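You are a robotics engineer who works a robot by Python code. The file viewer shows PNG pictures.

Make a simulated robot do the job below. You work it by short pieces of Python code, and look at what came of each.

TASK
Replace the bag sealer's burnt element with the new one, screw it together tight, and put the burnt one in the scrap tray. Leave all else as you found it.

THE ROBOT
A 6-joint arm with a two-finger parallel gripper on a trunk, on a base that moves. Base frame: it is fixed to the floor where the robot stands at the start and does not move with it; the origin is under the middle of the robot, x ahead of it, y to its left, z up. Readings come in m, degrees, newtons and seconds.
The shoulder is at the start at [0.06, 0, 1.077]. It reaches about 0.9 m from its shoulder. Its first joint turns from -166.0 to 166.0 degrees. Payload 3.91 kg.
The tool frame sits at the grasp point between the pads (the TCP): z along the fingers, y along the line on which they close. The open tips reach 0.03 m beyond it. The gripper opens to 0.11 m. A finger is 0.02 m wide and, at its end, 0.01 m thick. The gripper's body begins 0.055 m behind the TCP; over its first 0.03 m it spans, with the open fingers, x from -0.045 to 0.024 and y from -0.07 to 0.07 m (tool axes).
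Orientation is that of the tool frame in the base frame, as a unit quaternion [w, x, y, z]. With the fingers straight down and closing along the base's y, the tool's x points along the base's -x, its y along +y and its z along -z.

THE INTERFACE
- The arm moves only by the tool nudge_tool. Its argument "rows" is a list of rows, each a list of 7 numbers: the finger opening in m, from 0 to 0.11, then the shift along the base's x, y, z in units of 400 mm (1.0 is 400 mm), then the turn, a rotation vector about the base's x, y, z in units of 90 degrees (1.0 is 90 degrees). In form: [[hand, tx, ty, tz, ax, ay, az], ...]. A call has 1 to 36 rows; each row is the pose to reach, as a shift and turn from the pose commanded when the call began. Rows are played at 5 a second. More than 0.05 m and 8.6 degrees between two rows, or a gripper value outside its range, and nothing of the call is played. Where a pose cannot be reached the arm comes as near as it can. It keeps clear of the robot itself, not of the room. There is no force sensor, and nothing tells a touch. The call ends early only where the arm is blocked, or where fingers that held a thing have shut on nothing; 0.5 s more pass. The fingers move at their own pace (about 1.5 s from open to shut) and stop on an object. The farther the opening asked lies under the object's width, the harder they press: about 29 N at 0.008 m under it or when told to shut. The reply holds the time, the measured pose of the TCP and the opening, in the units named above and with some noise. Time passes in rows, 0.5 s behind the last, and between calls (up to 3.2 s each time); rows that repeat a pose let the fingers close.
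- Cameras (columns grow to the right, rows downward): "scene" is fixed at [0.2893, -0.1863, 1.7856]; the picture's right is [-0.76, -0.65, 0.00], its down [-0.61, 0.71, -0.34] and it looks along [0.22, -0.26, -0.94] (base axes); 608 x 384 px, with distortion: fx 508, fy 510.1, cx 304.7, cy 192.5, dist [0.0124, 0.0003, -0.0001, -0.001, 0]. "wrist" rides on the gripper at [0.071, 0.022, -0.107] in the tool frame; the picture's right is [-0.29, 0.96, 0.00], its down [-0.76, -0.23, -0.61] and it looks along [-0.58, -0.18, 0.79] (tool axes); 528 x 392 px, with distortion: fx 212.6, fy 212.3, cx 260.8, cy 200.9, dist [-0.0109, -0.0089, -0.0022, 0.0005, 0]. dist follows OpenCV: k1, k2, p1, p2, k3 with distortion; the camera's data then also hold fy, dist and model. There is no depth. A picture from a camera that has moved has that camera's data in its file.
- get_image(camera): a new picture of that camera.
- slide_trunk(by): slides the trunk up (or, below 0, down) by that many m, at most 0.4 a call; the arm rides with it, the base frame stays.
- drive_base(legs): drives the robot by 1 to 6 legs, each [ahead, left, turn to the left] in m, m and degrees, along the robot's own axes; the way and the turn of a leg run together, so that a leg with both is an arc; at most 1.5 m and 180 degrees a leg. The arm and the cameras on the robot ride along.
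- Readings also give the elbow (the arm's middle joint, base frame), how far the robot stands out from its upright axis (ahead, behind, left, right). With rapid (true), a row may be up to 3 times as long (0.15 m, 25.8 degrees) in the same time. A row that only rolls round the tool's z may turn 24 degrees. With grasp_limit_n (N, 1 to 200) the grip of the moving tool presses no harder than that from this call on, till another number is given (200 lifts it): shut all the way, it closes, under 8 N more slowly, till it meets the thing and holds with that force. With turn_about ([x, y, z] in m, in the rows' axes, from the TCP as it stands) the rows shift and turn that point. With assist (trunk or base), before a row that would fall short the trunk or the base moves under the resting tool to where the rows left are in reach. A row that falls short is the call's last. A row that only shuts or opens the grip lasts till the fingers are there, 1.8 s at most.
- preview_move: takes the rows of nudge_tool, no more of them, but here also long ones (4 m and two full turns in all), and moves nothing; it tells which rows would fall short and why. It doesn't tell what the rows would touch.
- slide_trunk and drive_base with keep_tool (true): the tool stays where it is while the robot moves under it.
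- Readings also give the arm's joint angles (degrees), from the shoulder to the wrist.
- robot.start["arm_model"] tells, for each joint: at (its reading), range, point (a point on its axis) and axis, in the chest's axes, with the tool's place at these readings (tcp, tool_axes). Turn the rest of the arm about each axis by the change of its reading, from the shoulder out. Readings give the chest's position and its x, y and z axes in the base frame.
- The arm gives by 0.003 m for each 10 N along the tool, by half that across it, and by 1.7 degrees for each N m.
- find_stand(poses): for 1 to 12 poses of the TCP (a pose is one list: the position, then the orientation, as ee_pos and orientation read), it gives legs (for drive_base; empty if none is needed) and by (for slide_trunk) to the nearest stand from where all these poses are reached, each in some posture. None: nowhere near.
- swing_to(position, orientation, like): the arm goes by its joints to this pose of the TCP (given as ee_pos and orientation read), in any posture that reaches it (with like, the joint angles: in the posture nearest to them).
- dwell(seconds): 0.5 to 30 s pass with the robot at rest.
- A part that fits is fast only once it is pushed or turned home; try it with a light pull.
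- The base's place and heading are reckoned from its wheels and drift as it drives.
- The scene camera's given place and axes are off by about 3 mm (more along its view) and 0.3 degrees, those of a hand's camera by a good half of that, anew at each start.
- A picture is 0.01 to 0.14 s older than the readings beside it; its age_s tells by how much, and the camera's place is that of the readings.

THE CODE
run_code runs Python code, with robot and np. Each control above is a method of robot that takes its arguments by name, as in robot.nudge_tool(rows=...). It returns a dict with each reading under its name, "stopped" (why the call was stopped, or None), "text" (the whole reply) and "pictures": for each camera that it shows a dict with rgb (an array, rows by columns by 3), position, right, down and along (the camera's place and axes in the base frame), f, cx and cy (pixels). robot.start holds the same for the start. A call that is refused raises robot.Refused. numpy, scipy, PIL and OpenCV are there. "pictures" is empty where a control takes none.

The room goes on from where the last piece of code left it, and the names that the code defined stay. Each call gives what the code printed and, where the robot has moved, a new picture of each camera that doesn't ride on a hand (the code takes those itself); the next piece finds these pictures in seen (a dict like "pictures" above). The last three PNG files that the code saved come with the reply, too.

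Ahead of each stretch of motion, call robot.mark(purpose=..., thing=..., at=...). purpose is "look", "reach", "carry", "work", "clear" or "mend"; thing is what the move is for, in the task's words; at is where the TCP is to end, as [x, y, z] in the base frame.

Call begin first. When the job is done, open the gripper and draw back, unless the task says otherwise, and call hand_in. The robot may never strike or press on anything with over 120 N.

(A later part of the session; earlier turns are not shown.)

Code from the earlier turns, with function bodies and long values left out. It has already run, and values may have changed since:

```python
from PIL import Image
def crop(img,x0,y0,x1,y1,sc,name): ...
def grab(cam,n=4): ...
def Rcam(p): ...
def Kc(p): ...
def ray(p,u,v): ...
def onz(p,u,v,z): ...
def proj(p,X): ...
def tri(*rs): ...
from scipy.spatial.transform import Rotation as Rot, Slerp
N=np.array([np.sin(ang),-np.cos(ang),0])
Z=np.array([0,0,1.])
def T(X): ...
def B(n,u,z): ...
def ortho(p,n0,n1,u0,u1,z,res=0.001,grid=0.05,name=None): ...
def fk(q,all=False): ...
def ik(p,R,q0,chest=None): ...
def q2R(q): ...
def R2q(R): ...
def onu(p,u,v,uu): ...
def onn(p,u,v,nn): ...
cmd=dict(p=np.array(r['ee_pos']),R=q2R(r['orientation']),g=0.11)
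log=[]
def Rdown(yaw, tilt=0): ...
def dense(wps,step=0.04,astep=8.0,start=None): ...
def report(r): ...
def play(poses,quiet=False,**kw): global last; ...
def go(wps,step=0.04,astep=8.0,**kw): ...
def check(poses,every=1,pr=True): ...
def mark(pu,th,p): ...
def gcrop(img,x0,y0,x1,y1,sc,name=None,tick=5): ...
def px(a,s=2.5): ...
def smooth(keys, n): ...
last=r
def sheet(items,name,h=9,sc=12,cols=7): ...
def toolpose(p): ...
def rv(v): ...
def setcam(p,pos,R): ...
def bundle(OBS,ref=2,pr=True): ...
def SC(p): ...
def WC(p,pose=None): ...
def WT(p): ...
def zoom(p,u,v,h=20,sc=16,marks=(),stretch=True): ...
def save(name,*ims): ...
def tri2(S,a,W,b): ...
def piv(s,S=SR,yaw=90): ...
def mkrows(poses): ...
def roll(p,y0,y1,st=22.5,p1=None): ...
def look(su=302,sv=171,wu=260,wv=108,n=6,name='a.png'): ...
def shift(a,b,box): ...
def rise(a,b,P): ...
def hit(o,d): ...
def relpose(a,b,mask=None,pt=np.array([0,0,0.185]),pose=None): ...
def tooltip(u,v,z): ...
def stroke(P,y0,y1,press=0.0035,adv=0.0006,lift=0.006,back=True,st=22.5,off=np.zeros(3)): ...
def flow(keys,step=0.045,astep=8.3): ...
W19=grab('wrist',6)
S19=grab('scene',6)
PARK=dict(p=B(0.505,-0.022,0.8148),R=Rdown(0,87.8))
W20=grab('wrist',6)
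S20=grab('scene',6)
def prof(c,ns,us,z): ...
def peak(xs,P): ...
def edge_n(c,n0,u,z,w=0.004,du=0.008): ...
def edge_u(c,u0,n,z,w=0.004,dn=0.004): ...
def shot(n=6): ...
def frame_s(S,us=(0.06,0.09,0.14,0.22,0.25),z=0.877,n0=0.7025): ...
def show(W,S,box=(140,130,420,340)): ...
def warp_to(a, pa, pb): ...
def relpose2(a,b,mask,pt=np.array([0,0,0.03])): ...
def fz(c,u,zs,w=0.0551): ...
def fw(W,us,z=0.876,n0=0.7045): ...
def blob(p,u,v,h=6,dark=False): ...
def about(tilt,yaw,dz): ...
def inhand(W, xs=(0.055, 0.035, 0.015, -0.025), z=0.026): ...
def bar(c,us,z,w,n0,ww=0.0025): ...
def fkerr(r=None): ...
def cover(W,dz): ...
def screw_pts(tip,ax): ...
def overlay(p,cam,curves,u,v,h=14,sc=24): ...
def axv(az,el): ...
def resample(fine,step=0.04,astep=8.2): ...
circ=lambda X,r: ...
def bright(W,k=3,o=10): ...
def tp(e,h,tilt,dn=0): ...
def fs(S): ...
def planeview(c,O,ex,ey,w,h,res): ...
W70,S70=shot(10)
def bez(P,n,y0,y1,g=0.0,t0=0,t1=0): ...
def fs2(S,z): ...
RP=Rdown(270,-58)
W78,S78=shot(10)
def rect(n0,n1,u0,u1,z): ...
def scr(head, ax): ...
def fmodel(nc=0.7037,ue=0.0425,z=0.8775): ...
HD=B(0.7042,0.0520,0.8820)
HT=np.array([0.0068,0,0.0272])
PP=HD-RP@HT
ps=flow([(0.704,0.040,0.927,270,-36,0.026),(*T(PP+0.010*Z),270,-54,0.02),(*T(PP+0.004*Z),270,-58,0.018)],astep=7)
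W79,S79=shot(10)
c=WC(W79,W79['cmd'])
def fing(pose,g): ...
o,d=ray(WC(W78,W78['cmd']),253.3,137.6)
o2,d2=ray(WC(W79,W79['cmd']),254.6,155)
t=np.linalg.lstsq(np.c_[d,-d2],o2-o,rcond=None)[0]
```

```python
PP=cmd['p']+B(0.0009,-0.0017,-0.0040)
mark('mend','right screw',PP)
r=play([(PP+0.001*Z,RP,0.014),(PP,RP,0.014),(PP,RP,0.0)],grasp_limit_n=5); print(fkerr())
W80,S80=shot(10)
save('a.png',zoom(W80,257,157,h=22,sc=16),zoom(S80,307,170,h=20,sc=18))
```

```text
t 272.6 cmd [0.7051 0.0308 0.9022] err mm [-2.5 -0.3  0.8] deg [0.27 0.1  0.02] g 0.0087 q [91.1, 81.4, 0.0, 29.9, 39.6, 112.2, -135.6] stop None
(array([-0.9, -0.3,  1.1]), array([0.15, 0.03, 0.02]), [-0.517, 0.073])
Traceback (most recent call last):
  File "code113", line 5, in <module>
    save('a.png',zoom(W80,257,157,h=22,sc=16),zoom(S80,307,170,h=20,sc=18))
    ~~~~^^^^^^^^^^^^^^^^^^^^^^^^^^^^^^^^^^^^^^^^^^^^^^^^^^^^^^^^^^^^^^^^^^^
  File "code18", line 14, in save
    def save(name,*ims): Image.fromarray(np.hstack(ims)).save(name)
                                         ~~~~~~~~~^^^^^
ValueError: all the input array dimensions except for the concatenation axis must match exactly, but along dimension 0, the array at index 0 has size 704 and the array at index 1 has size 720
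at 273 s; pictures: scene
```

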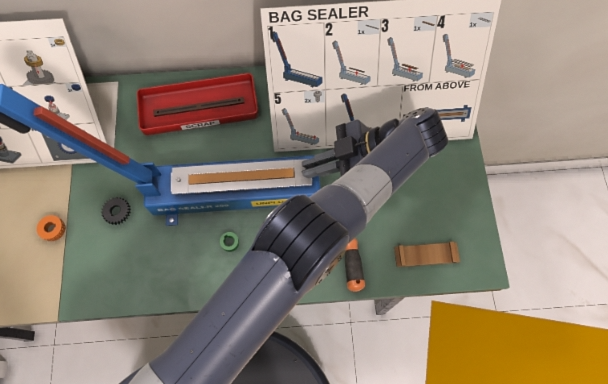

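```python
def save(name,*ims):
    h=max(i.shape[0] for i in ims); Image.fromarray(np.hstack([np.pad(i,((0,h-i.shape[0]),(0,0),(0,0))) for i in ims])).save(name)
def gam(p,g=0.6):
    q=dict(p); q['rgb']=(255*(p['rgb']/255.)**g).astype(np.uint8); return q
save('a.png',zoom(gam(W80),257,157,h=22,sc=16),zoom(S80,307,170,h=20,sc=18))
```

```text
at 273 s; pictures: a.png
```

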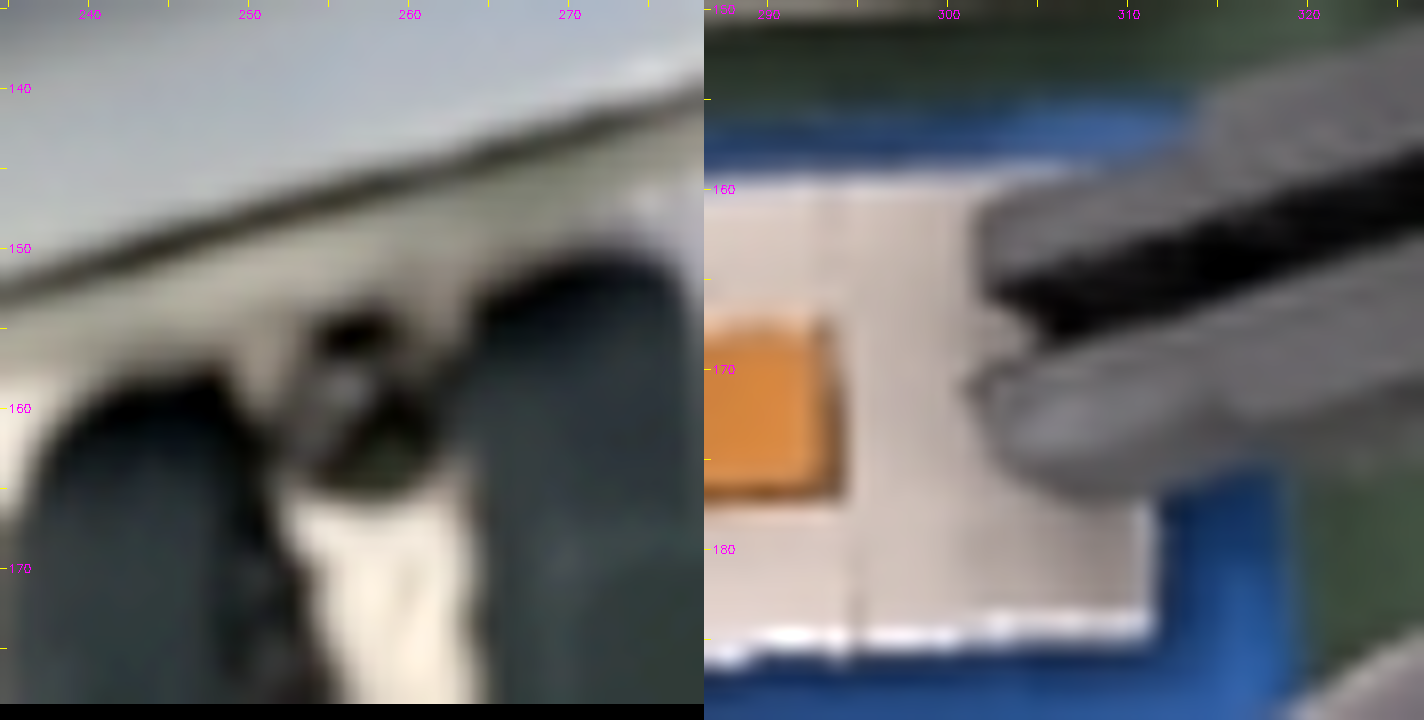

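```python
o,d=ray(WT(W80),257.2,160); HT=o+d*(0.027-o[2])/d[2]; print(HT); HT[1]=0
H0=cmd['p']+RP@HT; H1=B(0.7042,0.0590,0.8925); print(T(H0))
def hp(H,t,g=0.0,yaw=270): R=Rdown(yaw,t); return (H-R@HT,R,g)
ps=[hp(H0+B(0,-0.001,0.003),-58),hp(H0+B(0,-0.001,0.007),-54)]
Ha=H0+B(0,-0.001,0.008)
for i in range(1,10):
    s=i/9; ps.append(hp(Ha+(H1-Ha)*s+0.002*np.sin(np.pi*s)*Z,-54+67*s))
mark('mend','right screw',ps[-1][0]); r=play(ps); print(fkerr())
W81,S81=shot(12)
c=WC(W81,W81['cmd'])
print(bar(c,(0.046,0.05,0.055),0.8775,0.0545,0.7037,0.003),edge_u(c,0.043,0.69,0.8775),edge_u(c,0.043,0.717,0.8775))
save('a.png',overlay(W81,c,fmodel(ue=0.0425)+scr(H1,Z),255,148,h=30,sc=14),zoom(gam(W81),255,148,h=30,sc=14))
save('b.png',zoom(S81,300,168,h=20,sc=18))
```

```text
[0.0066 0.0006 0.027 ]
[0.7051 0.0503 0.8823]
t 275.3 cmd [0.7042 0.0715 0.9173] err mm [ 0.6  1.6 -0. ] deg [-0.26  0.38  0.12] g 0.0087 q [69.8, 48.3, 0.0, 78.2, -16.0, 49.2, -104.8] stop None
(array([0.5, 0.5, 1. ]), array([-0.21,  0.2 ,  0.16]), [-0.517, 0.073])
[(0.0543, 0.703), (0.0544, 0.7031), (0.0543, 0.703)] 0.0411 0.0411
at 275 s; pictures: scene, a.png, b.png
```

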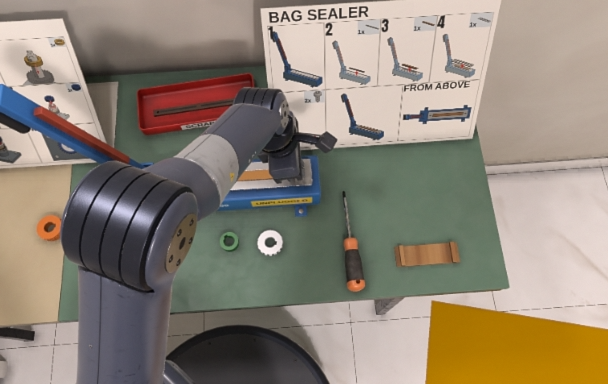

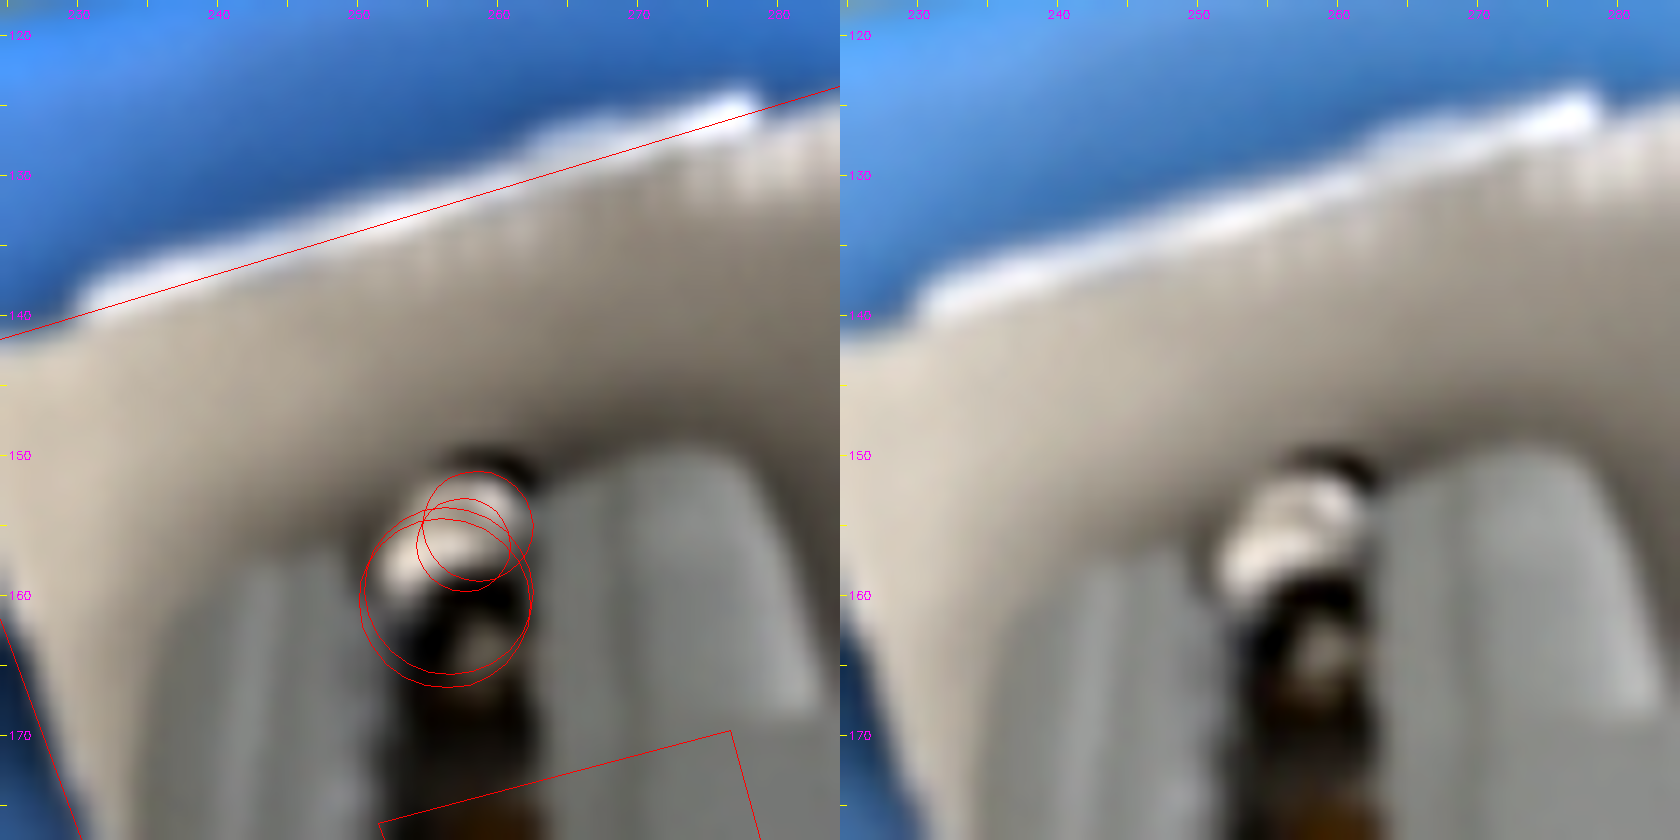

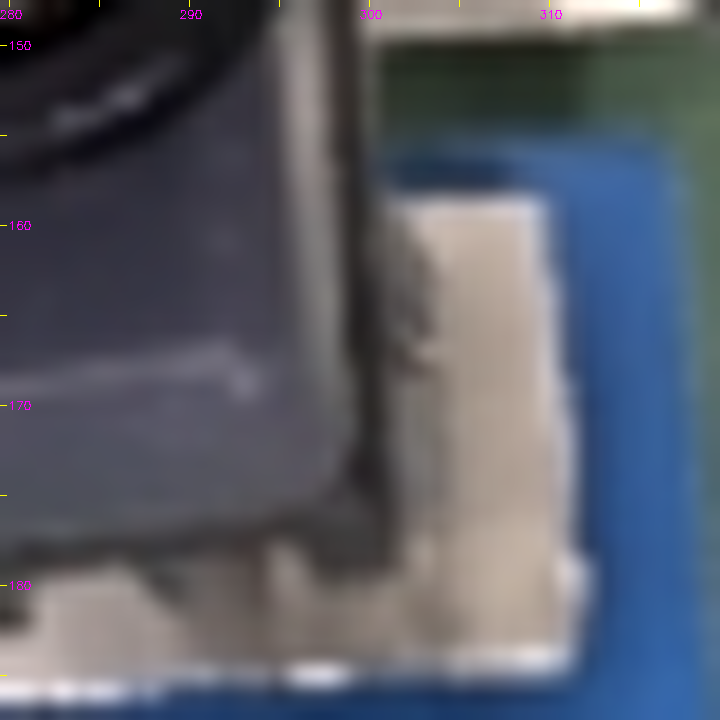

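```python
c=WC(W81,W81['cmd'])
print('frame end',edge_u(c,0.043,0.6795,0.8775,dn=.002),edge_u(c,0.043,0.727,0.8775,dn=.002),'jaw end',edge_u(c,0.041,0.70,0.8735,w=.0015,dn=.01))
print('scene jaw end',edge_u(SC(S70),0.041,0.702,0.873,dn=.012))
for px in ((259,149.4),(259,151.2),(263,153)): print(T(onz(c,*px,0.8775)))
ks=[k for k in globals() if k[0]=='W' and k[1:].isdigit() and isinstance(globals()[k],dict) and 'cmd' in globals()[k]]
for k in ks:
    W=globals()[k]; print(k,np.round(T(W['cmd'][0]),4),np.round(T(W['cmd'][1][:,0]),2),end=' | ')
save('a.png',zoom(gam(W81,0.7),258,158,h=13,sc=30),ortho(c,0.69,0.717,0.038,0.07,0.8775,res=0.00004,grid=0.005))
```

```text
frame end 0.0432 0.0425 jaw end 0.0415
scene jaw end 0.0411
[0.7022 0.055  0.8775]
[0.7026 0.0562 0.8775]
[0.7001 0.0584 0.8775]
W21 [0.7025 0.176  0.965 ] [ 0.  1. -0.] | W22 [0.7037 0.176  0.903 ] [0. 1. 0.] | W23 [0.7037 0.176  0.928 ] [0. 1. 0.] | W24 [0.7037 0.176  0.904 ] [0. 1. 0.] | W25 [0.7043 0.288  0.926 ] [-0.57 -0.82  0.  ] | W26 [0.7044 0.295  0.91  ] [-0.57 -0.82  0.  ] | W27 [0.7044 0.295  0.912 ] [ 0.57 -0.82  0.  ] | W28 [0.7044 0.295  0.913 ] [ 0.57 -0.82  0.  ] | W29 [0.7044 0.295  0.913 ] [ 0.57 -0.82  0.  ] | W30 [0.7044 0.295  0.9105] [ 0.59 -0.8   0.  ] | W31 [0.7042 0.1765 0.902 ] [ 0. -1.  0.] | W32 [0.7042 0.1765 0.902 ] [ 0. -1.  0.] | W33 [0.7042 0.1765 0.916 ] [ 0. -1.  0.] | W34 [0.6651 0.1666 0.9311] [ 0.34 -0.94 -0.08] | W35 [0.6651 0.1666 0.9326] [ 0.34 -0.94 -0.05] | W36 [0.517 0.18  0.85 ] [ 0.   -0.99  0.1 ] | W37 [0.517 0.18  0.83 ] [ 0.   -0.99  0.11] | W38 [0.517 0.18  0.829] [ 0.   -0.99  0.12] | W39 [0.7038 0.1765 0.945 ] [ 0. -1.  0.] | W40 [0.704  0.1768 0.905 ] [-0. -1.  0.] | W41 [0.704  0.1768 0.93  ] [-0. -1.  0.] | W42 [0.578  0.41   0.8295] [-0. -1.  0.] | W43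 [0.704  0.1768 0.965 ] [-0. -1.  0.] | W44 [0.704  0.1645 0.9042] [-0. -1.  0.] | W45 [0.704  0.1645 0.9182] [-0. -1.  0.] | W46 [0.902  0.258  0.8345] [ 0.09 -1.    0.  ] | W47 [ 0.543 -0.19   0.868] [-0. -1.  0.] | W48 [ 0.542  -0.1891  0.8423] [-0. -1.  0.] | W49 [0.704  0.1645 0.9122] [-0. -1.  0.] | W50 [0.7032 0.1637 0.9022] [-0. -1.  0.] | W51 [0.7032 0.1637 0.8987] [-0. -1.  0.] | W52 [0.7032 0.1637 0.9054] [-0. -1.  0.] | W53 [0.7034 0.1637 0.9002] [-0. -1.  0.] | W54 [0.578  0.388  0.8315] [-0. -1.  0.] | W55 [0.7038 0.154  0.913 ] [-0. -1.  0.] | W56 [0.7038 0.1561 0.905 ] [-0. -1.  0.] | W57 [0.505 0.04  0.86 ] [-0.33 -0.91 -0.26] | W58 [0.487  0.0669 0.8375] [ 0.45 -0.13  0.88] | W59 [0.487  0.0669 0.825 ] [ 0.45 -0.13  0.88] | W60 [0.5156 0.0689 0.842 ] [-0.    0.99 -0.16] | W61 [0.5156 0.0684 0.8342] [-0.    0.99 -0.16] | W62 [0.5159 0.0693 0.8342] [-0.    0.99 -0.16] | W63 [0.5157 0.0546 0.8381] [0.   0.97 0.24] | W64 [0.5157 0.0682 0.8346] [-0.    0.99 -0.16] | W65 [0.5153 0.0699 0.8365] [-0.    0.99 -0.16] | W66 [0.5153 0.1765 0.842 ] [ 0.  1. -0.] | W70 [0.5153 0.1765 0.842 ] [ 0.  1. -0.] | W71 [0.5159 0.1787 0.8302] [-0.  1.  0.] | W72 [0.5159 0.1787 0.8602] [-0.  1.  0.] | W73 [0.7037 0.1762 0.922 ] [0. 1. 0.] | W74 [0.7037 0.1755 0.9125] [0. 1. 0.] | W75 [0.7032 0.1757 0.9048] [0. 1. 0.] | W76 [0.704  0.1758 0.9054] [0. 1. 0.] | W77 [0.7043 0.1758 0.9053] [0. 1. 0.] | W78 [0.704 0.04  0.927] [-0.   -0.81 -0.59] | W79 [0.7042 0.0325 0.9062] [-0.   -0.53 -0.85] | W80 [0.7051 0.0308 0.9022] [-0.   -0.53 -0.85] | W81 [0.7042 0.0715 0.9173] [-0.   -0.97  0.22] |
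at 275 s; pictures: a.png
```

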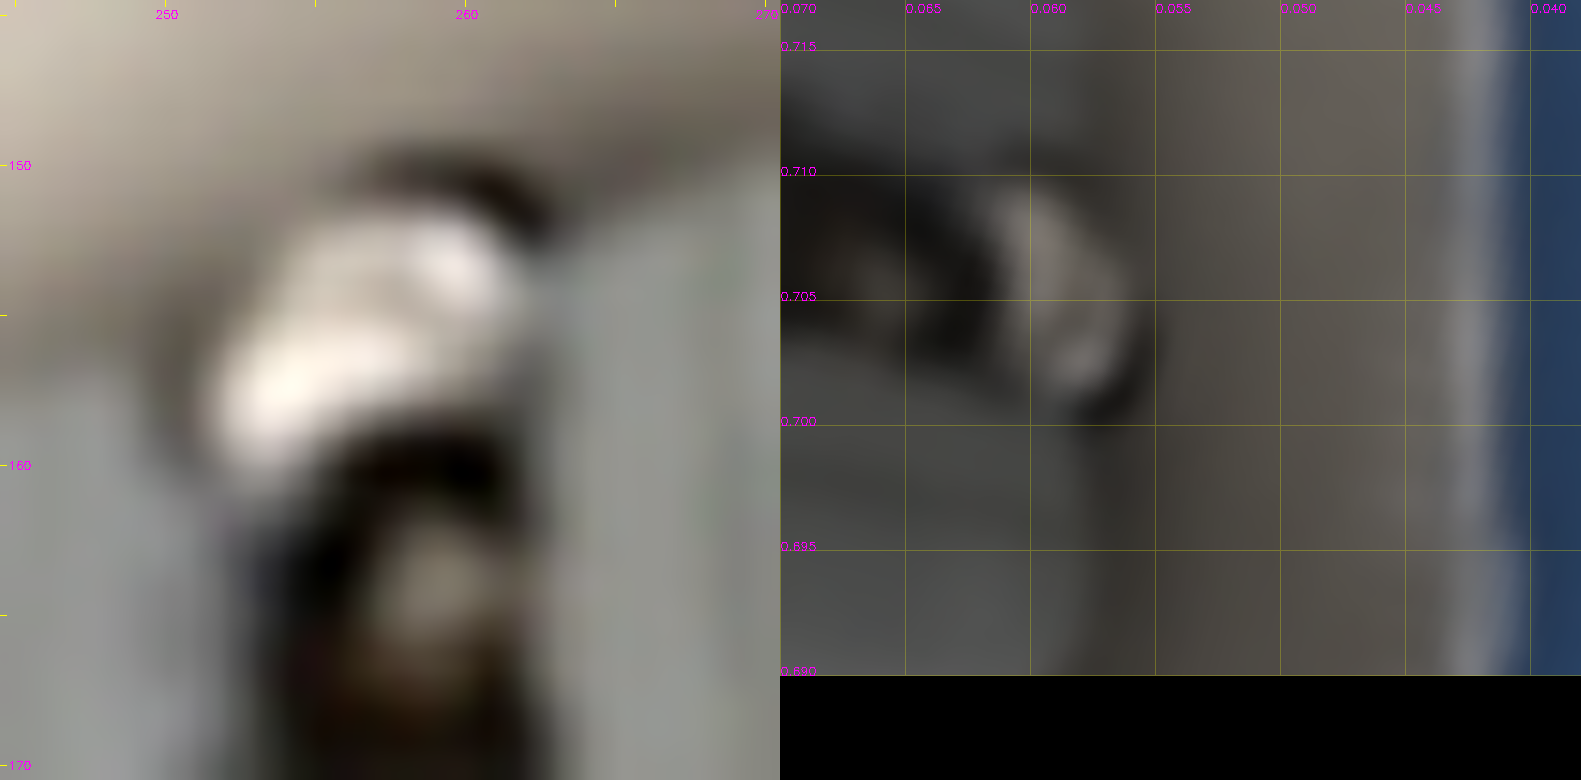

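```python
H2=B(0.7039,0.0588,0.8838)
ps=[hp(H2+h*Z,9) for h in (0.007,0.0052,0.0035,0.002,0.001,0)]
mark('mend','right screw',ps[-1][0]); r=play(ps); print(fkerr())
W82,S82=shot(12)
c=WC(W82,W82['cmd'])
print(bar(c,(0.046,0.05,0.055),0.8775,0.0545,0.7037,0.003),edge_u(c,0.041,0.70,0.8735,w=.0015,dn=.01))
save('a.png',zoom(gam(W82,0.7),258,158,h=16,sc=22),zoom(gam(W81,0.7),258,158,h=16,sc=22))
print(frame_s(S82,(0.047,0.05,0.14,0.16)))
```

```text
t 276.6 cmd [0.7039 0.0695 0.9094] err mm [-0.6  1.2  1.7] deg [0.1  0.07 0.08] g 0.0091 q [71.7, 49.4, 0.0, 76.8, -10.4, 50.1, -110.2] stop None
(array([ 0.3, -0.6,  2.4]), array([ 0.  , -0.15,  0.08]), [-0.517, 0.073])
[(0.054, 0.7032), (0.054, 0.7032), (0.054, 0.7032)] 0.042
([0.7018, 0.7018, 0.7016, 0.7023], 0.0411)
at 277 s; pictures: scene, a.png
```

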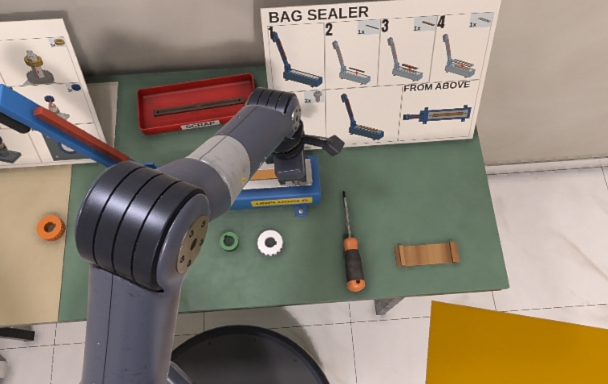

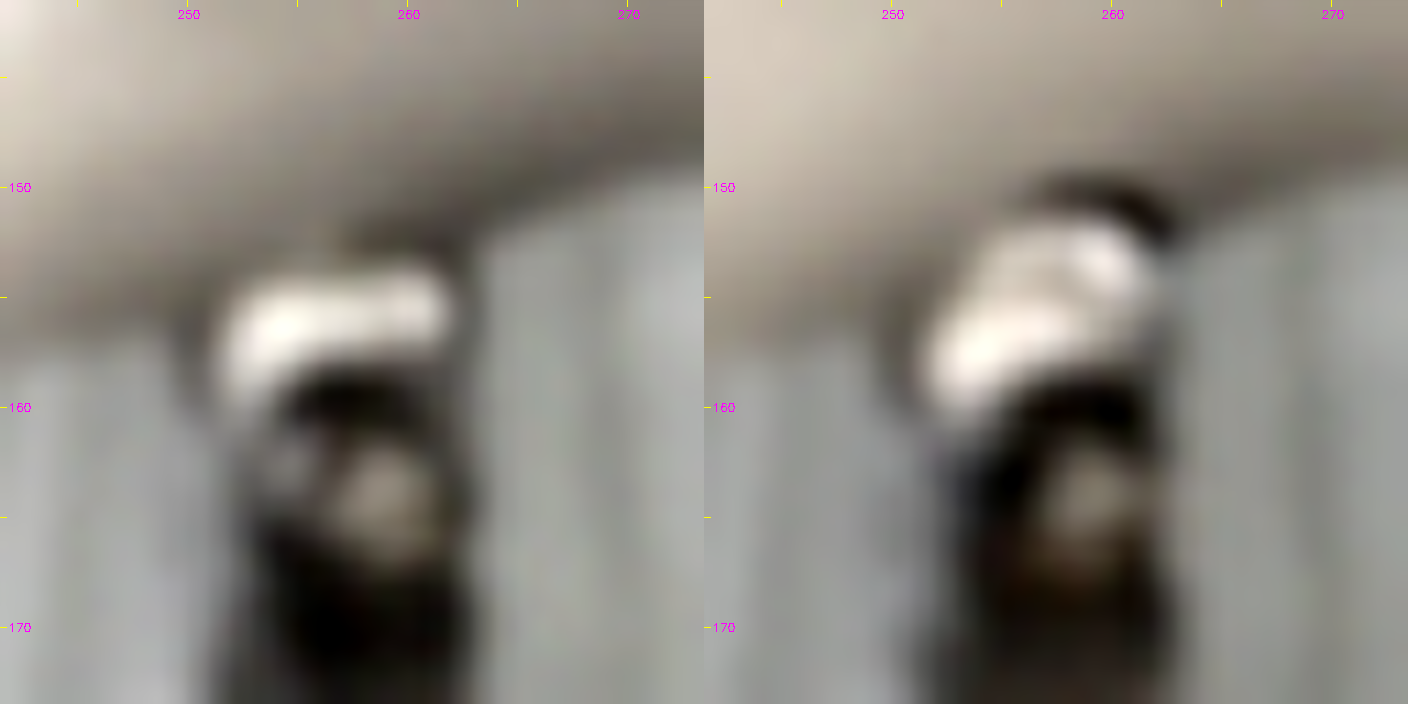

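```python
mark('clear','right screw',cmd['p']+0.004*Z)
r=play([(cmd['p']+0.0008*Z,cmd['R'],0.016)],grasp_limit_n=10); print(fkerr())
W83,S83=shot(12)
M6=np.zeros((392,528),np.uint8); M6[8:120,8:520]=255; M6[8:200,8:190]=255; M6[8:185,330:520]=255
print(relpose(W82,W83,M6,np.array([0,0,0.03])))
save('a.png',zoom(gam(W83,0.7),258,158,h=16,sc=22),zoom(gam(W82,0.7),258,158,h=16,sc=22))
```

```text
t 277.4 cmd [0.7039 0.0695 0.9102] err mm [ 0.3 -0.8  0.1] deg [0.1  0.07 0.08] g 0.0156 q [71.7, 49.5, 0.0, 76.9, -10.4, 50.1, -110.2] stop None
(array([-0.7, -0.1,  0.2]), array([0.09, 0.03, 0.08]), [-0.517, 0.073])
(array([ 0.03,  0.16, -0.75]), array([0.03, 0.01, 0.01]), 90, 0.034)
at 277 s; pictures: scene, a.png
```

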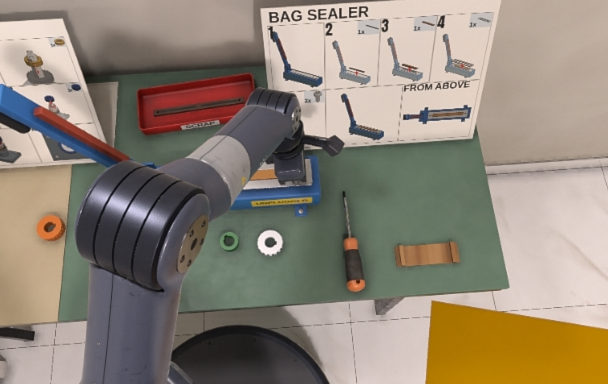

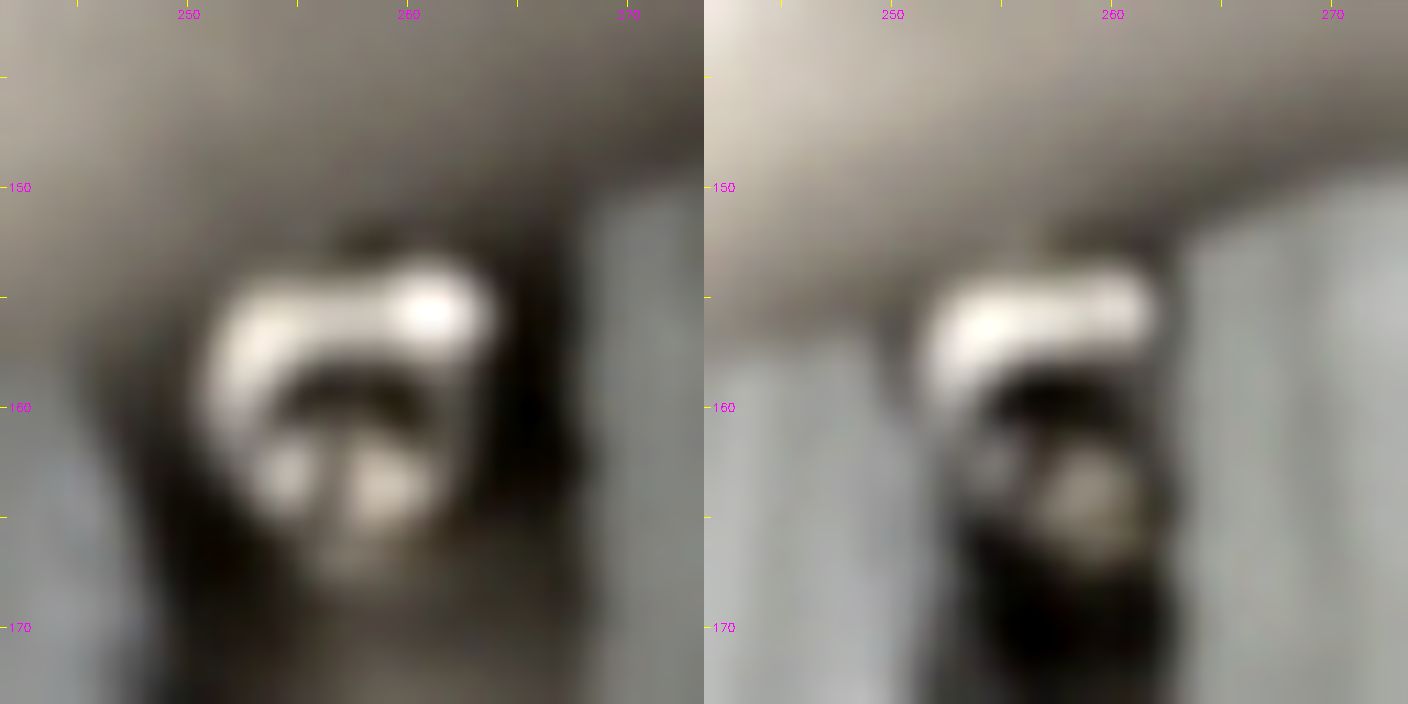

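```python
for i,(c_,r_) in enumerate(log): 
    if i<62: print(i,np.round(T(c_['p']),4),np.round(T(c_['R'][:,2]),3),np.round(T(c_['R'][:,0]),2),round(c_['g'],3),r_['gripper_width'])
print(PARK)
save('a.png',gcrop(W19['rgb'],180,80,340,260,5,tick=10),gcrop(W20['rgb'],180,80,340,260,5,tick=10))
save('b.png',gcrop(S19['rgb'],320,180,390,310,7),gcrop(S20['rgb'],320,180,390,310,7),gcrop(S83['rgb'],320,180,390,310,7))
```

```text
0 [0.52 0.8  0.99] [-0.    -0.174 -0.985] [-0.   -0.98  0.17] 0.07 0.0696
1 [0.52  0.825 0.875] [-0.    -0.819 -0.574] [-0.   -0.57  0.82] 0.06 0.0598
2 [0.519  0.823  0.8205] [-0.    -0.866 -0.5  ] [ 0.   -0.5   0.87] 0.0 0.0329
3 [0.519 0.79  0.92 ] [-0.    -0.766 -0.643] [ 0.   -0.64  0.77] 0.0 0.0326
4 [0.6  0.25 1.13] [ 0.    -0.5   -0.866] [-0.    0.87 -0.5 ] 0.0 0.0326
5 [0.7023 0.0696 1.0767] [ 0.    -0.462 -0.887] [ 0.    0.89 -0.46] 0.0 0.0326
6 [0.7023 0.0698 1.0667] [ 0.    -0.462 -0.887] [ 0.    0.89 -0.46] 0.0 0.0326
7 [0.7023 0.0653 1.0625] [-0.    -0.284 -0.959] [-0.    0.96 -0.28] 0.0 0.0329
8 [0.7023 0.0581 1.0596] [ 0.  0. -1.] [0. 1. 0.] 0.0 0.0329
9 [0.7023 0.0581 1.0546] [ 0.  0. -1.] [ 0.71 -0.71  0.  ] 0.0 0.032
10 [0.7023 0.0581 1.0666] [ 0.  0. -1.] [0.71 0.71 0.  ] 0.0 0.032
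11 [0.7023 0.0581 1.0551] [ 0.  0. -1.] [ 0.71 -0.71  0.  ] 0.0 0.032
12 [0.7023 0.0581 1.0576] [ 0.  0. -1.] [ 0.71 -0.71  0.  ] 0.0 0.032
13 [0.7023 0.0581 1.0583] [ 0.  0. -1.] [ 0.71 -0.71  0.  ] 0.0 0.032
14 [0.7023 0.0581 1.059 ] [ 0.  0. -1.] [ 0.71 -0.71  0.  ] 0.0 0.0319
15 [0.7023 0.0581 1.0601] [ 0.  0. -1.] [ 0.71 -0.71  0.  ] 0.0 0.0319
16 [0.7023 0.0581 1.0608] [ 0.  0. -1.] [ 0.71 -0.71  0.  ] 0.0 0.0319
17 [0.7023 0.0581 1.0614] [ 0.  0. -1.] [ 0.71 -0.71  0.  ] 0.0 0.0315
18 [0.7023 0.0581 1.0799] [ 0.  0. -1.] [ 0.71 -0.71  0.  ] 0.0 0.0315
19 [0.7026 0.2956 1.0696] [ 0.  0. -1.] [0.34 0.94 0.  ] 0.0 0.0315
20 [0.7031 0.2945 1.0547] [ 0.  0. -1.] [ 0.94 -0.34  0.  ] 0.0 0.0314
21 [0.7031 0.2945 1.0572] [ 0.  0. -1.] [ 0.94 -0.34  0.  ] 0.0 0.0314
22 [0.7031 0.2945 1.0578] [ 0.  0. -1.] [ 0.94 -0.34  0.  ] 0.0 0.0314
23 [0.7031 0.2945 1.0586] [ 0.  0. -1.] [ 0.94 -0.34  0.  ] 0.0 0.0314
24 [0.7031 0.2945 1.0591] [ 0.  0. -1.] [ 0.94 -0.34  0.  ] 0.0 0.0319
25 [0.7031 0.2945 1.0599] [ 0.  0. -1.] [ 0.94 -0.34  0.  ] 0.0 0.0319
26 [0.7031 0.2945 1.0603] [ 0.  0. -1.] [ 0.94 -0.34  0.  ] 0.0 0.0319
27 [0.7031 0.2945 1.0607] [ 0.  0. -1.] [ 0.94 -0.34  0.  ] 0.0 0.0319
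28 [0.5516 0.0239 1.0866] [-0.007  0.066 -0.998] [-0.1   0.99  0.07] 0.0 0.0319
29 [ 0.505 -0.022  0.86 ] [ 0.998  0.    -0.058] [0.06 0.   1.  ] 0.0 0.0319
30 [ 0.505  -0.022   0.8148] [ 0.999 -0.    -0.038] [ 0.04 -0.    1.  ] 0.048 0.0474
31 [0.7025 0.176  0.965 ] [-0. -0. -1.] [ 0.  1. -0.] 0.08 0.0799
32 [0.7037 0.176  0.903 ] [ 0.  0. -1.] [0. 1. 0.] 0.0 0.0536
33 [0.7037 0.176  0.928 ] [ 0.  0. -1.] [0. 1. 0.] 0.0 0.0536
34 [0.7037 0.176  0.904 ] [ 0.  0. -1.] [0. 1. 0.] 0.0 0.0536
35 [0.7043 0.288  0.926 ] [ 0.  0. -1.] [-0.57 -0.82  0.  ] 0.022 0.0219
36 [0.7044 0.295  0.91  ] [ 0.  0. -1.] [-0.57 -0.82  0.  ] 0.0 0.0082
37 [0.7044 0.295  0.912 ] [ 0.  0. -1.] [ 0.57 -0.82  0.  ] 0.0 0.0082
38 [0.7044 0.295  0.913 ] [ 0.  0. -1.] [ 0.57 -0.82  0.  ] 0.0 0.0082
39 [0.7044 0.295  0.9105] [ 0.  0. -1.] [ 0.59 -0.8   0.  ] 0.0 0.0082
40 [0.7042 0.1765 0.902 ] [ 0.  0. -1.] [ 0. -1.  0.] 0.066 0.0669
41 [0.7042 0.1765 0.902 ] [ 0.  0. -1.] [ 0. -1.  0.] 0.0 0.0538
42 [0.7042 0.1765 0.916 ] [ 0.  0. -1.] [ 0. -1.  0.] 0.0 0.0538
43 [0.6651 0.1666 0.9311] [-0.027  0.074 -0.997] [ 0.34 -0.94 -0.08] 0.0 0.0535
44 [0.6651 0.1666 0.9326] [-0.018  0.049 -0.999] [ 0.34 -0.94 -0.05] 0.0 0.0535
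45 [0.517 0.18  0.85 ] [ 0.    -0.105 -0.995] [ 0.   -0.99  0.1 ] 0.0 0.0535
46 [0.517 0.18  0.83 ] [ 0.    -0.113 -0.994] [ 0.   -0.99  0.11] 0.0 0.0535
47 [0.517 0.18  0.829] [ 0.    -0.122 -0.993] [ 0.   -0.99  0.12] 0.064 0.0643
48 [0.7038 0.1765 0.945 ] [ 0. -0. -1.] [ 0. -1.  0.] 0.034 0.0335
49 [0.704  0.1768 0.905 ] [ 0.  0. -1.] [-0. -1.  0.] 0.0 0.0184
50 [0.704  0.1768 0.93  ] [ 0.  0. -1.] [-0. -1.  0.] 0.0 0.0183
51 [0.578  0.41   0.8295] [ 0.  0. -1.] [-0. -1.  0.] 0.0 0.0183
52 [0.578  0.41   0.8305] [ 0.  0. -1.] [-0. -1.  0.] 0.03 0.0301
53 [0.704  0.1768 0.965 ] [ 0.  0. -1.] [-0. -1.  0.] 0.03 0.03
54 [0.704  0.1645 0.9042] [ 0.  0. -1.] [-0. -1.  0.] 0.0 0.0133
55 [0.704  0.1645 0.9182] [ 0.  0. -1.] [-0. -1.  0.] 0.0 0.0133
56 [0.902  0.258  0.8345] [ 0.  0. -1.] [ 0.09 -1.    0.  ] 0.0 0.0133
57 [0.902  0.258  0.8335] [ 0.  0. -1.] [ 0.09 -1.    0.  ] 0.028 0.0281
58 [ 0.543 -0.19   0.868] [ 0.  0. -1.] [-0. -1.  0.] 0.028 0.0281
59 [ 0.542  -0.1891  0.8423] [ 0.  0. -1.] [-0. -1.  0.] 0.0 0.013
60 [0.704  0.1645 0.9122] [ 0.  0. -1.] [-0. -1.  0.] 0.0 0.013
61 [0.7032 0.1637 0.9022] [ 0.  0. -1.] [-0. -1.  0.] 0.0 0.013
{'p': array([ 0.3396, -0.3744,  0.8148]), 'R': array([[ 0.027 , -0.7107,  0.703 ],
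       [-0.0273, -0.7035, -0.7102],
       [ 0.9993,  0.    , -0.0384]])}
at 277 s; pictures: a.png, b.png
```

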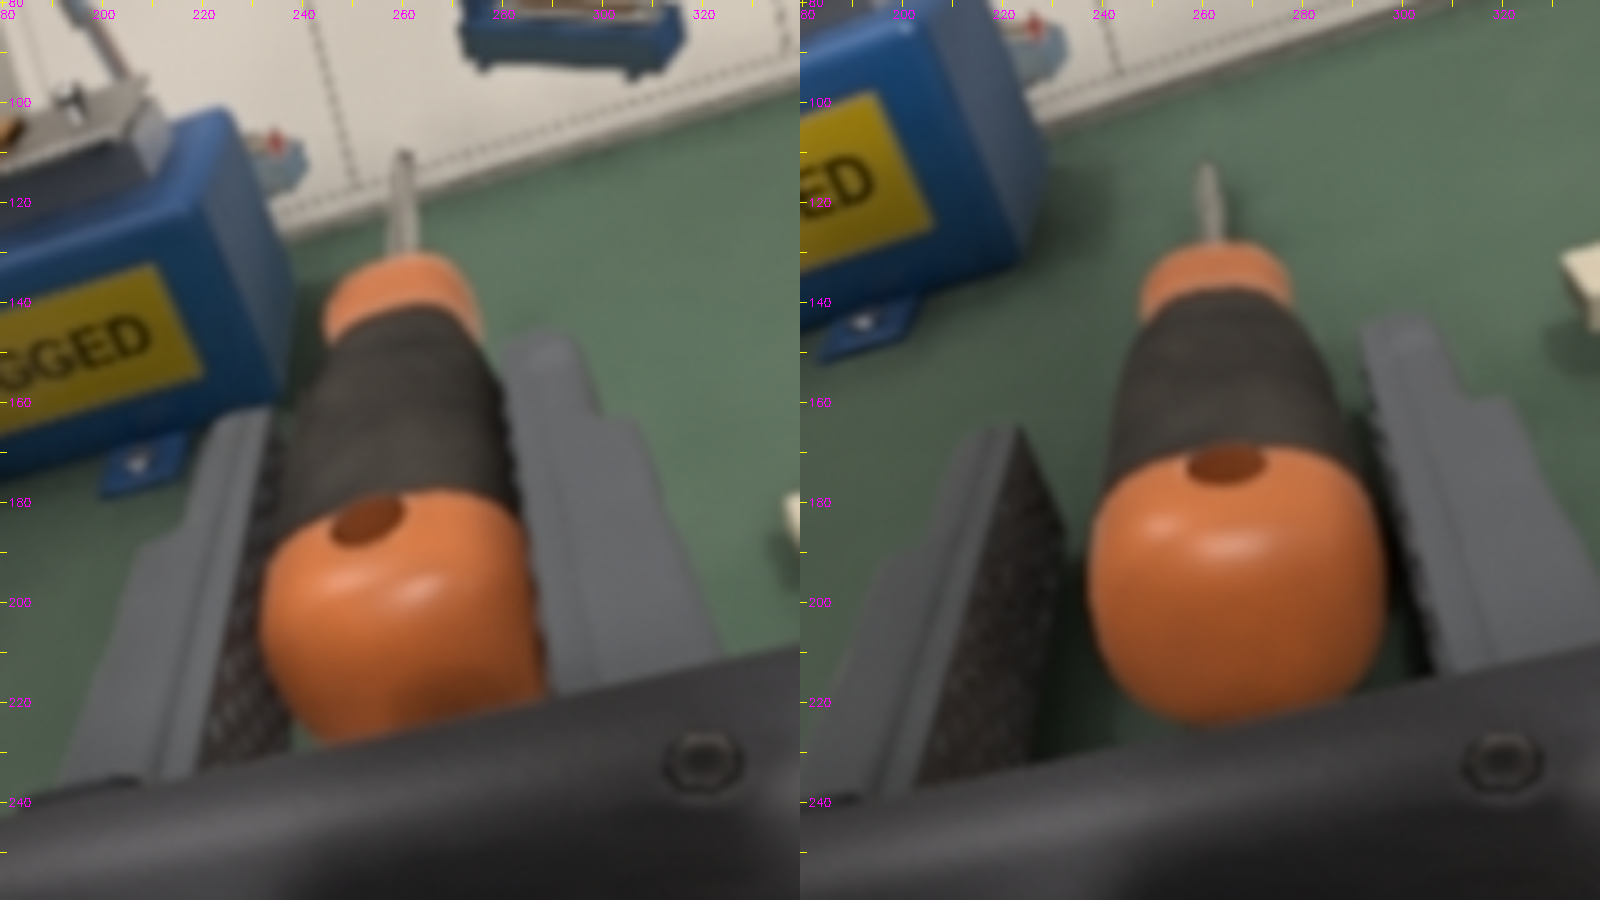

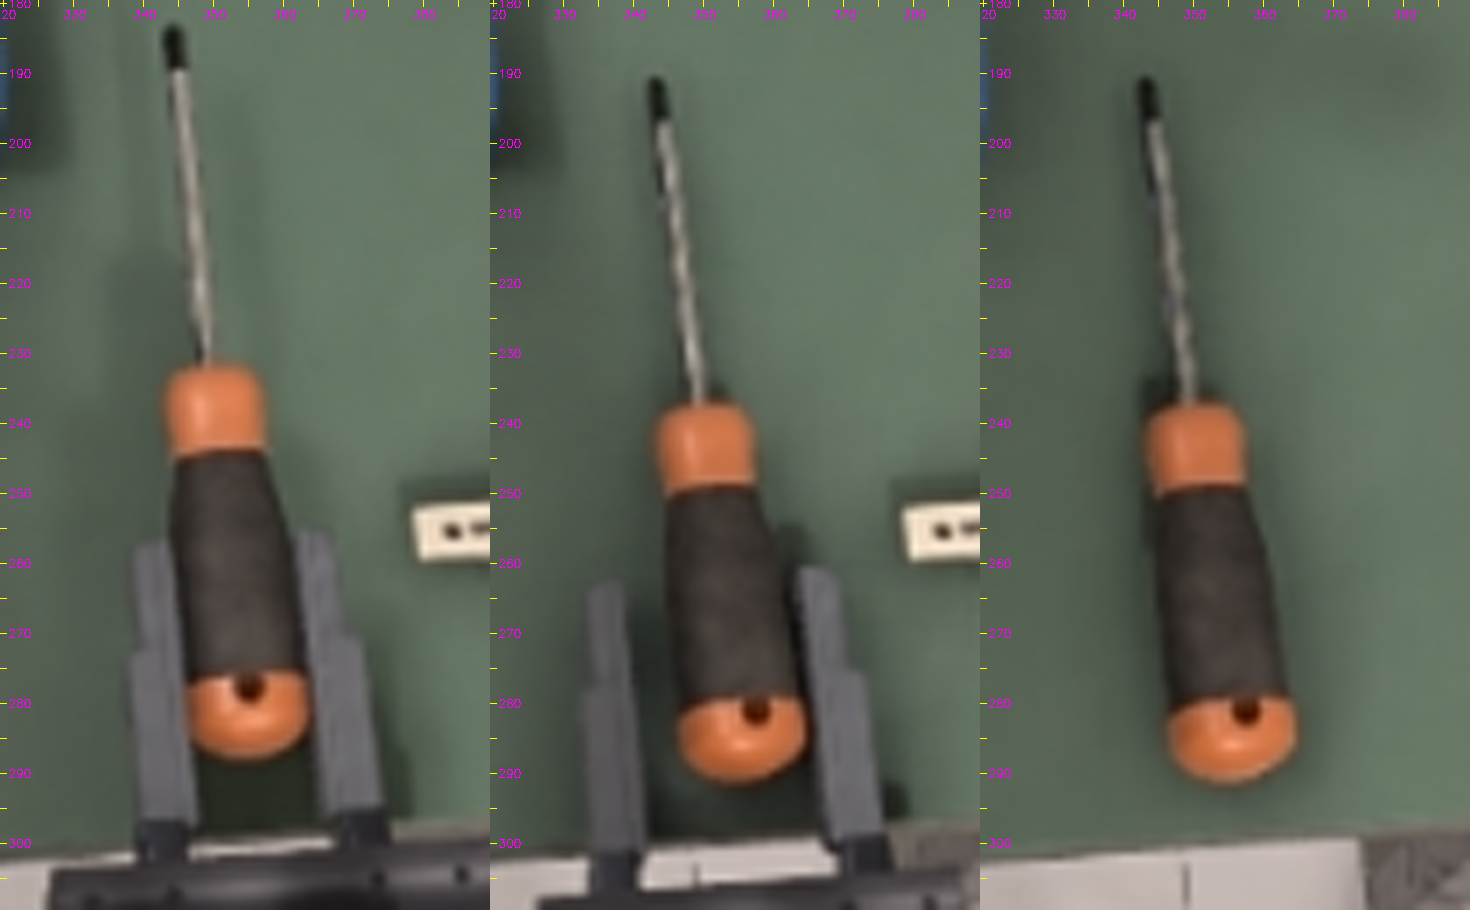

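```python
def tr2(c1,p1,c2,p2):
    o,d=ray(c1,*p1); o2,d2=ray(c2,*p2); t=np.linalg.lstsq(np.c_[d,-d2],o2-o,rcond=None)[0]; return o+t[0]*d,o2+t[1]*d2
for W,S,i,pts in ((W19,S19,29,[((260.2,109.3),(344.1,183)),((253,183.6),(355.1,277.9))]),(W20,S20,30,[((261,111),(343.1,190.5)),((264.7,172.3),(357.6,281.1))])):
    pose=(log[i][0]['p'],log[i][0]['R'])
    for a,b in pts:
        X,Y=tr2(WC(W,pose),a,SC(S),b); print(np.round(pose[1].T@(X-pose[0])*1e3,1),np.round(pose[1].T@(Y-pose[0])*1e3,1),np.round(T(X),4))
# axis from the scene picture
for S,zf in ((S19,lambda n:0.86-(n-0.505)*0.058),(S83,lambda n:0.8175-(n-0.505)*0.058)):
    c=SC(S); out=[]
    for n,w in ((0.495,0.034),(0.568,0.028),(0.575,0.028),(0.60,0.005),(0.63,.005),(0.66,.005),(0.68,.005)):
        u0=-0.023 if S is S19 else -0.0265+(n-0.5)*0.017
        a,b=edge_u(c,u0-w/2,n,zf(n),w=0.0025,dn=0.002),edge_u(c,u0+w/2,n,zf(n),w=0.0025,dn=0.002); out.append((n,round(b-a,4),round((a+b)/2,4)))
    print(out)
print(log[29][1]['joint angles'],log[30][1]['joint angles'])
for i in (29,30):
    p,R=fk(log[i][1]['joint angles']); Rc=rv([0,0,-0.0026]); print(np.round(T(Rc@p+[0.3477,0.0556,1.0769]-log[i][0]['p'])*1e3,1),np.round(np.degrees(T(Rot.from_matrix(Rc@R@log[i][0]['R'].T).as_rotvec())),2))
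```

```text
[  1.2   1.2 178.4] [  1.1   0.5 178.4] [ 0.6832 -0.0232  0.851 ]
[ 12.7   0.6 -12.2] [ 12.5  -0.3 -12.5] [ 0.4936 -0.0226  0.8733]
[ -1.1   1.5 178.7] [ -1.1   1.5 178.7] [ 0.6835 -0.0235  0.8069]
[ 17.1   8.4 -11.5] [ 17.1   8.2 -11.6] [ 0.4941 -0.0304  0.8323]
[(0.495, 0.034, -0.0231), (0.568, 0.0258, -0.0227), (0.575, 0.0255, -0.0228), (0.6, 0.0045, -0.0219), (0.63, 0.0029, -0.0228), (0.66, 0.0036, -0.023), (0.68, 0.0055, -0.0224)]
[(0.495, 0.0336, -0.0275), (0.568, 0.0263, -0.0255), (0.575, 0.0263, -0.026), (0.6, 0.0035, -0.0253), (0.63, 0.004, -0.0254), (0.66, 0.0039, -0.0248), (0.68, 0.0047, -0.0236)]
[126.2, 73.3, 0.0, 99.4, 98.7, 85.4, 7.0] [126.3, 81.5, 0.0, 93.7, 98.8, 87.1, 4.6]
[1.7 1.5 1.2] [-0.25  0.15 -0.25]
[1.4 0.9 1. ] [-0.17 -0.06 -0.16]
at 277 s; pictures: none, as the robot has not moved
```

```python
GD=B(0.505,-0.0262,0.8157); RD=Rdown(1.0,86.8)
ps=flow([(0.7039,0.0695,0.9102,270,9,0.016),(0.703,0.069,0.93,272,10,0.02),(0.62,0.03,0.945,318,42,0.045),(0.52,-0.02,0.89,355,80,0.052),(0.505,-0.0255,0.86,361,86.8,0.052)])
q=check(ps,2); print(robot.preview_move(rows=mkrows(ps))['text'][:400])
print([tuple(np.round(T(p[0]),3).tolist()) for p in ps[:4]])
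```

```text
0 [  71.   46.    0.   79.  -14.   50. -114.] 0.0 elb [0.463 0.224 1.35 ] wr [0.696 0.11  1.134]
2 [  72.   41.    0.   88.  -24.   38. -119.] 0.0 elb [0.44  0.234 1.369] wr [0.655 0.126 1.133]
4 [  75.   37.    0.  100.  -40.   21. -117.] 0.0 elb [0.414 0.236 1.385] wr [0.597 0.132 1.121]
6 [  81.   34.    0.  110. -130.    7.  -44.] 0.0 elb [0.392 0.225 1.393] wr [0.53  0.125 1.102]
7 [  83.   34.    0.  114. -164.   13.  -16.] 0.0665 elb [0.389 0.22  1.393] wr [0.509 0.126 1.092]
8 [  83.   35.    0.  116. -164.   20.  -19.] 0.1927 elb [0.391 0.217 1.391] wr [0.498 0.133 1.082]
9 [  83.   36.    0.  119. -164.   27.  -21.] 0.3289 elb [0.398 0.212 1.386] wr [0.487 0.141 1.068]
10 [  83.   39.    0.  121. -164.   37.  -21.] 0.4725 elb [0.41  0.203 1.376] wr [0.477 0.151 1.049]
11 [  82.   44.    0.  123. -164.   49.  -19.] 0.619 elb [0.433 0.19  1.356] wr [0.467 0.164 1.021]
12 [  81.   54.    0.  125. -164.   68.  -14.] 0.7611 elb [0.469 0.169 1.316] wr [0.453 0.181 0.979]
13 [  80.   66.    0.  124. -164.   89.   -6.] 0.89 elb [0.509 0.146 1.25 ] wr [0.436 0.198 0.925]
14 [  80.   80.    0.  120. -164.  108.    3.] 1.0004 elb [0.535 0.127 1.168] wr [0.42  0.208 0.861]
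would fall short: row 8, 9, 10, 11, 12, 13, 14, 15 (row 8: joint 4 at its end (1 is at the shoulder); short by 0.009 m and 4.0 degrees; another posture of the arm reaches the last pose; with assist the robot looks for a place from which the rows are in reach)
[(0.7, 0.067, 0.934), (0.691, 0.063, 0.938), (0.679, 0.058, 0.941), (0.667, 0.052, 0.943)]
at 277 s; pictures: scene
```

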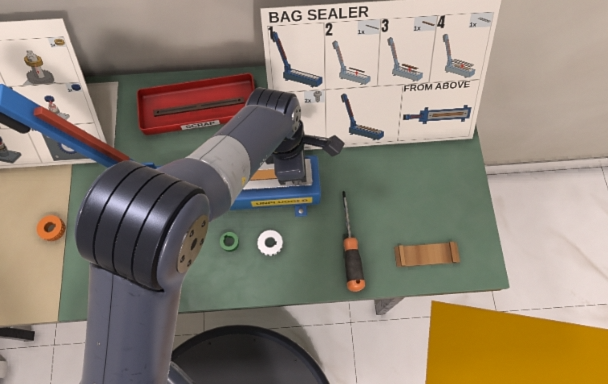

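```python
from scipy.interpolate import PchipInterpolator
def fkw(q):
    p,R=fk(q); Rc=np.array(last['chest axes']).T; return Rc@p+np.array(last['chest position']),Rot.from_matrix(Rc@R).as_matrix()
def jflow(keys,step=0.04,astep=8.2):
    # keys: (p,R,g,qguess)
    qs=[ik(cmd['p'],cmd['R'],last['joint angles'])[0]]; gs=[cmd['g']]; P=[(cmd['p'],cmd['R'])]; d=[]
    for p,R,g,q0,*w in keys:
        q,e=ik(p,R,qs[-1] if q0 is None else q0); assert e<1e-3,e
        d.append(max(np.linalg.norm(p-P[-1][0])/step,np.degrees(Rot.from_matrix(R@P[-1][1].T).magnitude())/astep,w[0] if w else 0)); qs.append(q); gs.append(g); P.append((p,R))
    s=np.r_[0,np.cumsum(d)]; f=PchipInterpolator(s,np.c_[qs,gs]); fine=[(*fkw(k[:7]),float(k[7])) for k in f(np.linspace(0,s[-1],400))]
    c=np.r_[0,np.cumsum([max(np.linalg.norm(b[0]-a[0])/step,np.degrees(Rot.from_matrix(b[1]@a[1].T).magnitude())/astep,s[-1]/399*0.8) for a,b in zip(fine[:-1],fine[1:])])]; n=int(np.ceil(c[-1]))
    return [fine[int(np.argmin(np.abs(c-c[-1]*i/n)))] for i in range(1,n)]+[tuple(keys[-1][:3])]
ps=jflow([(cmd['p']+0.022*Z,cmd['R'],0.02,None,2.2),(B(0.505,-0.0255,0.86),RD,0.052,[126,73,0,99,99,85,7])])
for p in ps[::2]+ps[-1:]: print(np.round(T(p[0]),3),np.round(T(p[0]+0.03*p[1][:,2]),3),np.round(T(p[1][:,0]),2),round(p[2],3))
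print(len(ps),robot.preview_move(rows=mkrows(ps))['text'][:400])
```

```text
[0.706 0.068 0.927] [0.706 0.063 0.897] [ 0.   -0.99  0.16] 0.018
[0.692 0.073 0.928] [0.691 0.069 0.898] [-0.06 -0.99  0.12] 0.023
[0.665 0.077 0.912] [0.662 0.078 0.883] [-0.3  -0.95  0.  ] 0.027
[0.643 0.083 0.899] [0.639 0.088 0.869] [-0.53 -0.84 -0.08] 0.03
[0.625 0.089 0.888] [0.622 0.097 0.86 ] [-0.73 -0.67 -0.14] 0.032
[0.61  0.094 0.88 ] [0.609 0.107 0.853] [-0.88 -0.45 -0.16] 0.034
[0.599 0.099 0.874] [0.6   0.115 0.848] [-0.97 -0.19 -0.15] 0.036
[0.591 0.102 0.87 ] [0.594 0.121 0.847] [-0.99  0.06 -0.09] 0.038
[0.585 0.103 0.868] [0.591 0.123 0.847] [-0.95  0.3   0.  ] 0.04
[0.581 0.1   0.868] [0.59  0.121 0.849] [-0.86  0.5   0.12] 0.041
[0.577 0.093 0.868] [0.59  0.115 0.853] [-0.71  0.65  0.28] 0.043
[0.573 0.084 0.869] [0.59  0.104 0.856] [-0.54  0.72  0.43] 0.044
[0.568 0.069 0.87 ] [0.589 0.088 0.86 ] [-0.35  0.72  0.6 ] 0.046
[0.561 0.052 0.87 ] [0.585 0.068 0.862] [-0.19  0.65  0.73] 0.047
[0.551 0.032 0.869] [0.577 0.045 0.864] [-0.05  0.52  0.85] 0.049
[0.536 0.01  0.867] [0.565 0.018 0.863] [0.04 0.33 0.94] 0.05
[ 0.516 -0.014  0.863] [ 0.546 -0.011  0.861] [0.07 0.11 0.99] 0.051
[ 0.505 -0.026  0.86 ] [ 0.535 -0.025  0.858] [0.06 0.   1.  ] 0.052
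34 every row is in reach
at 277 s; pictures: scene
```

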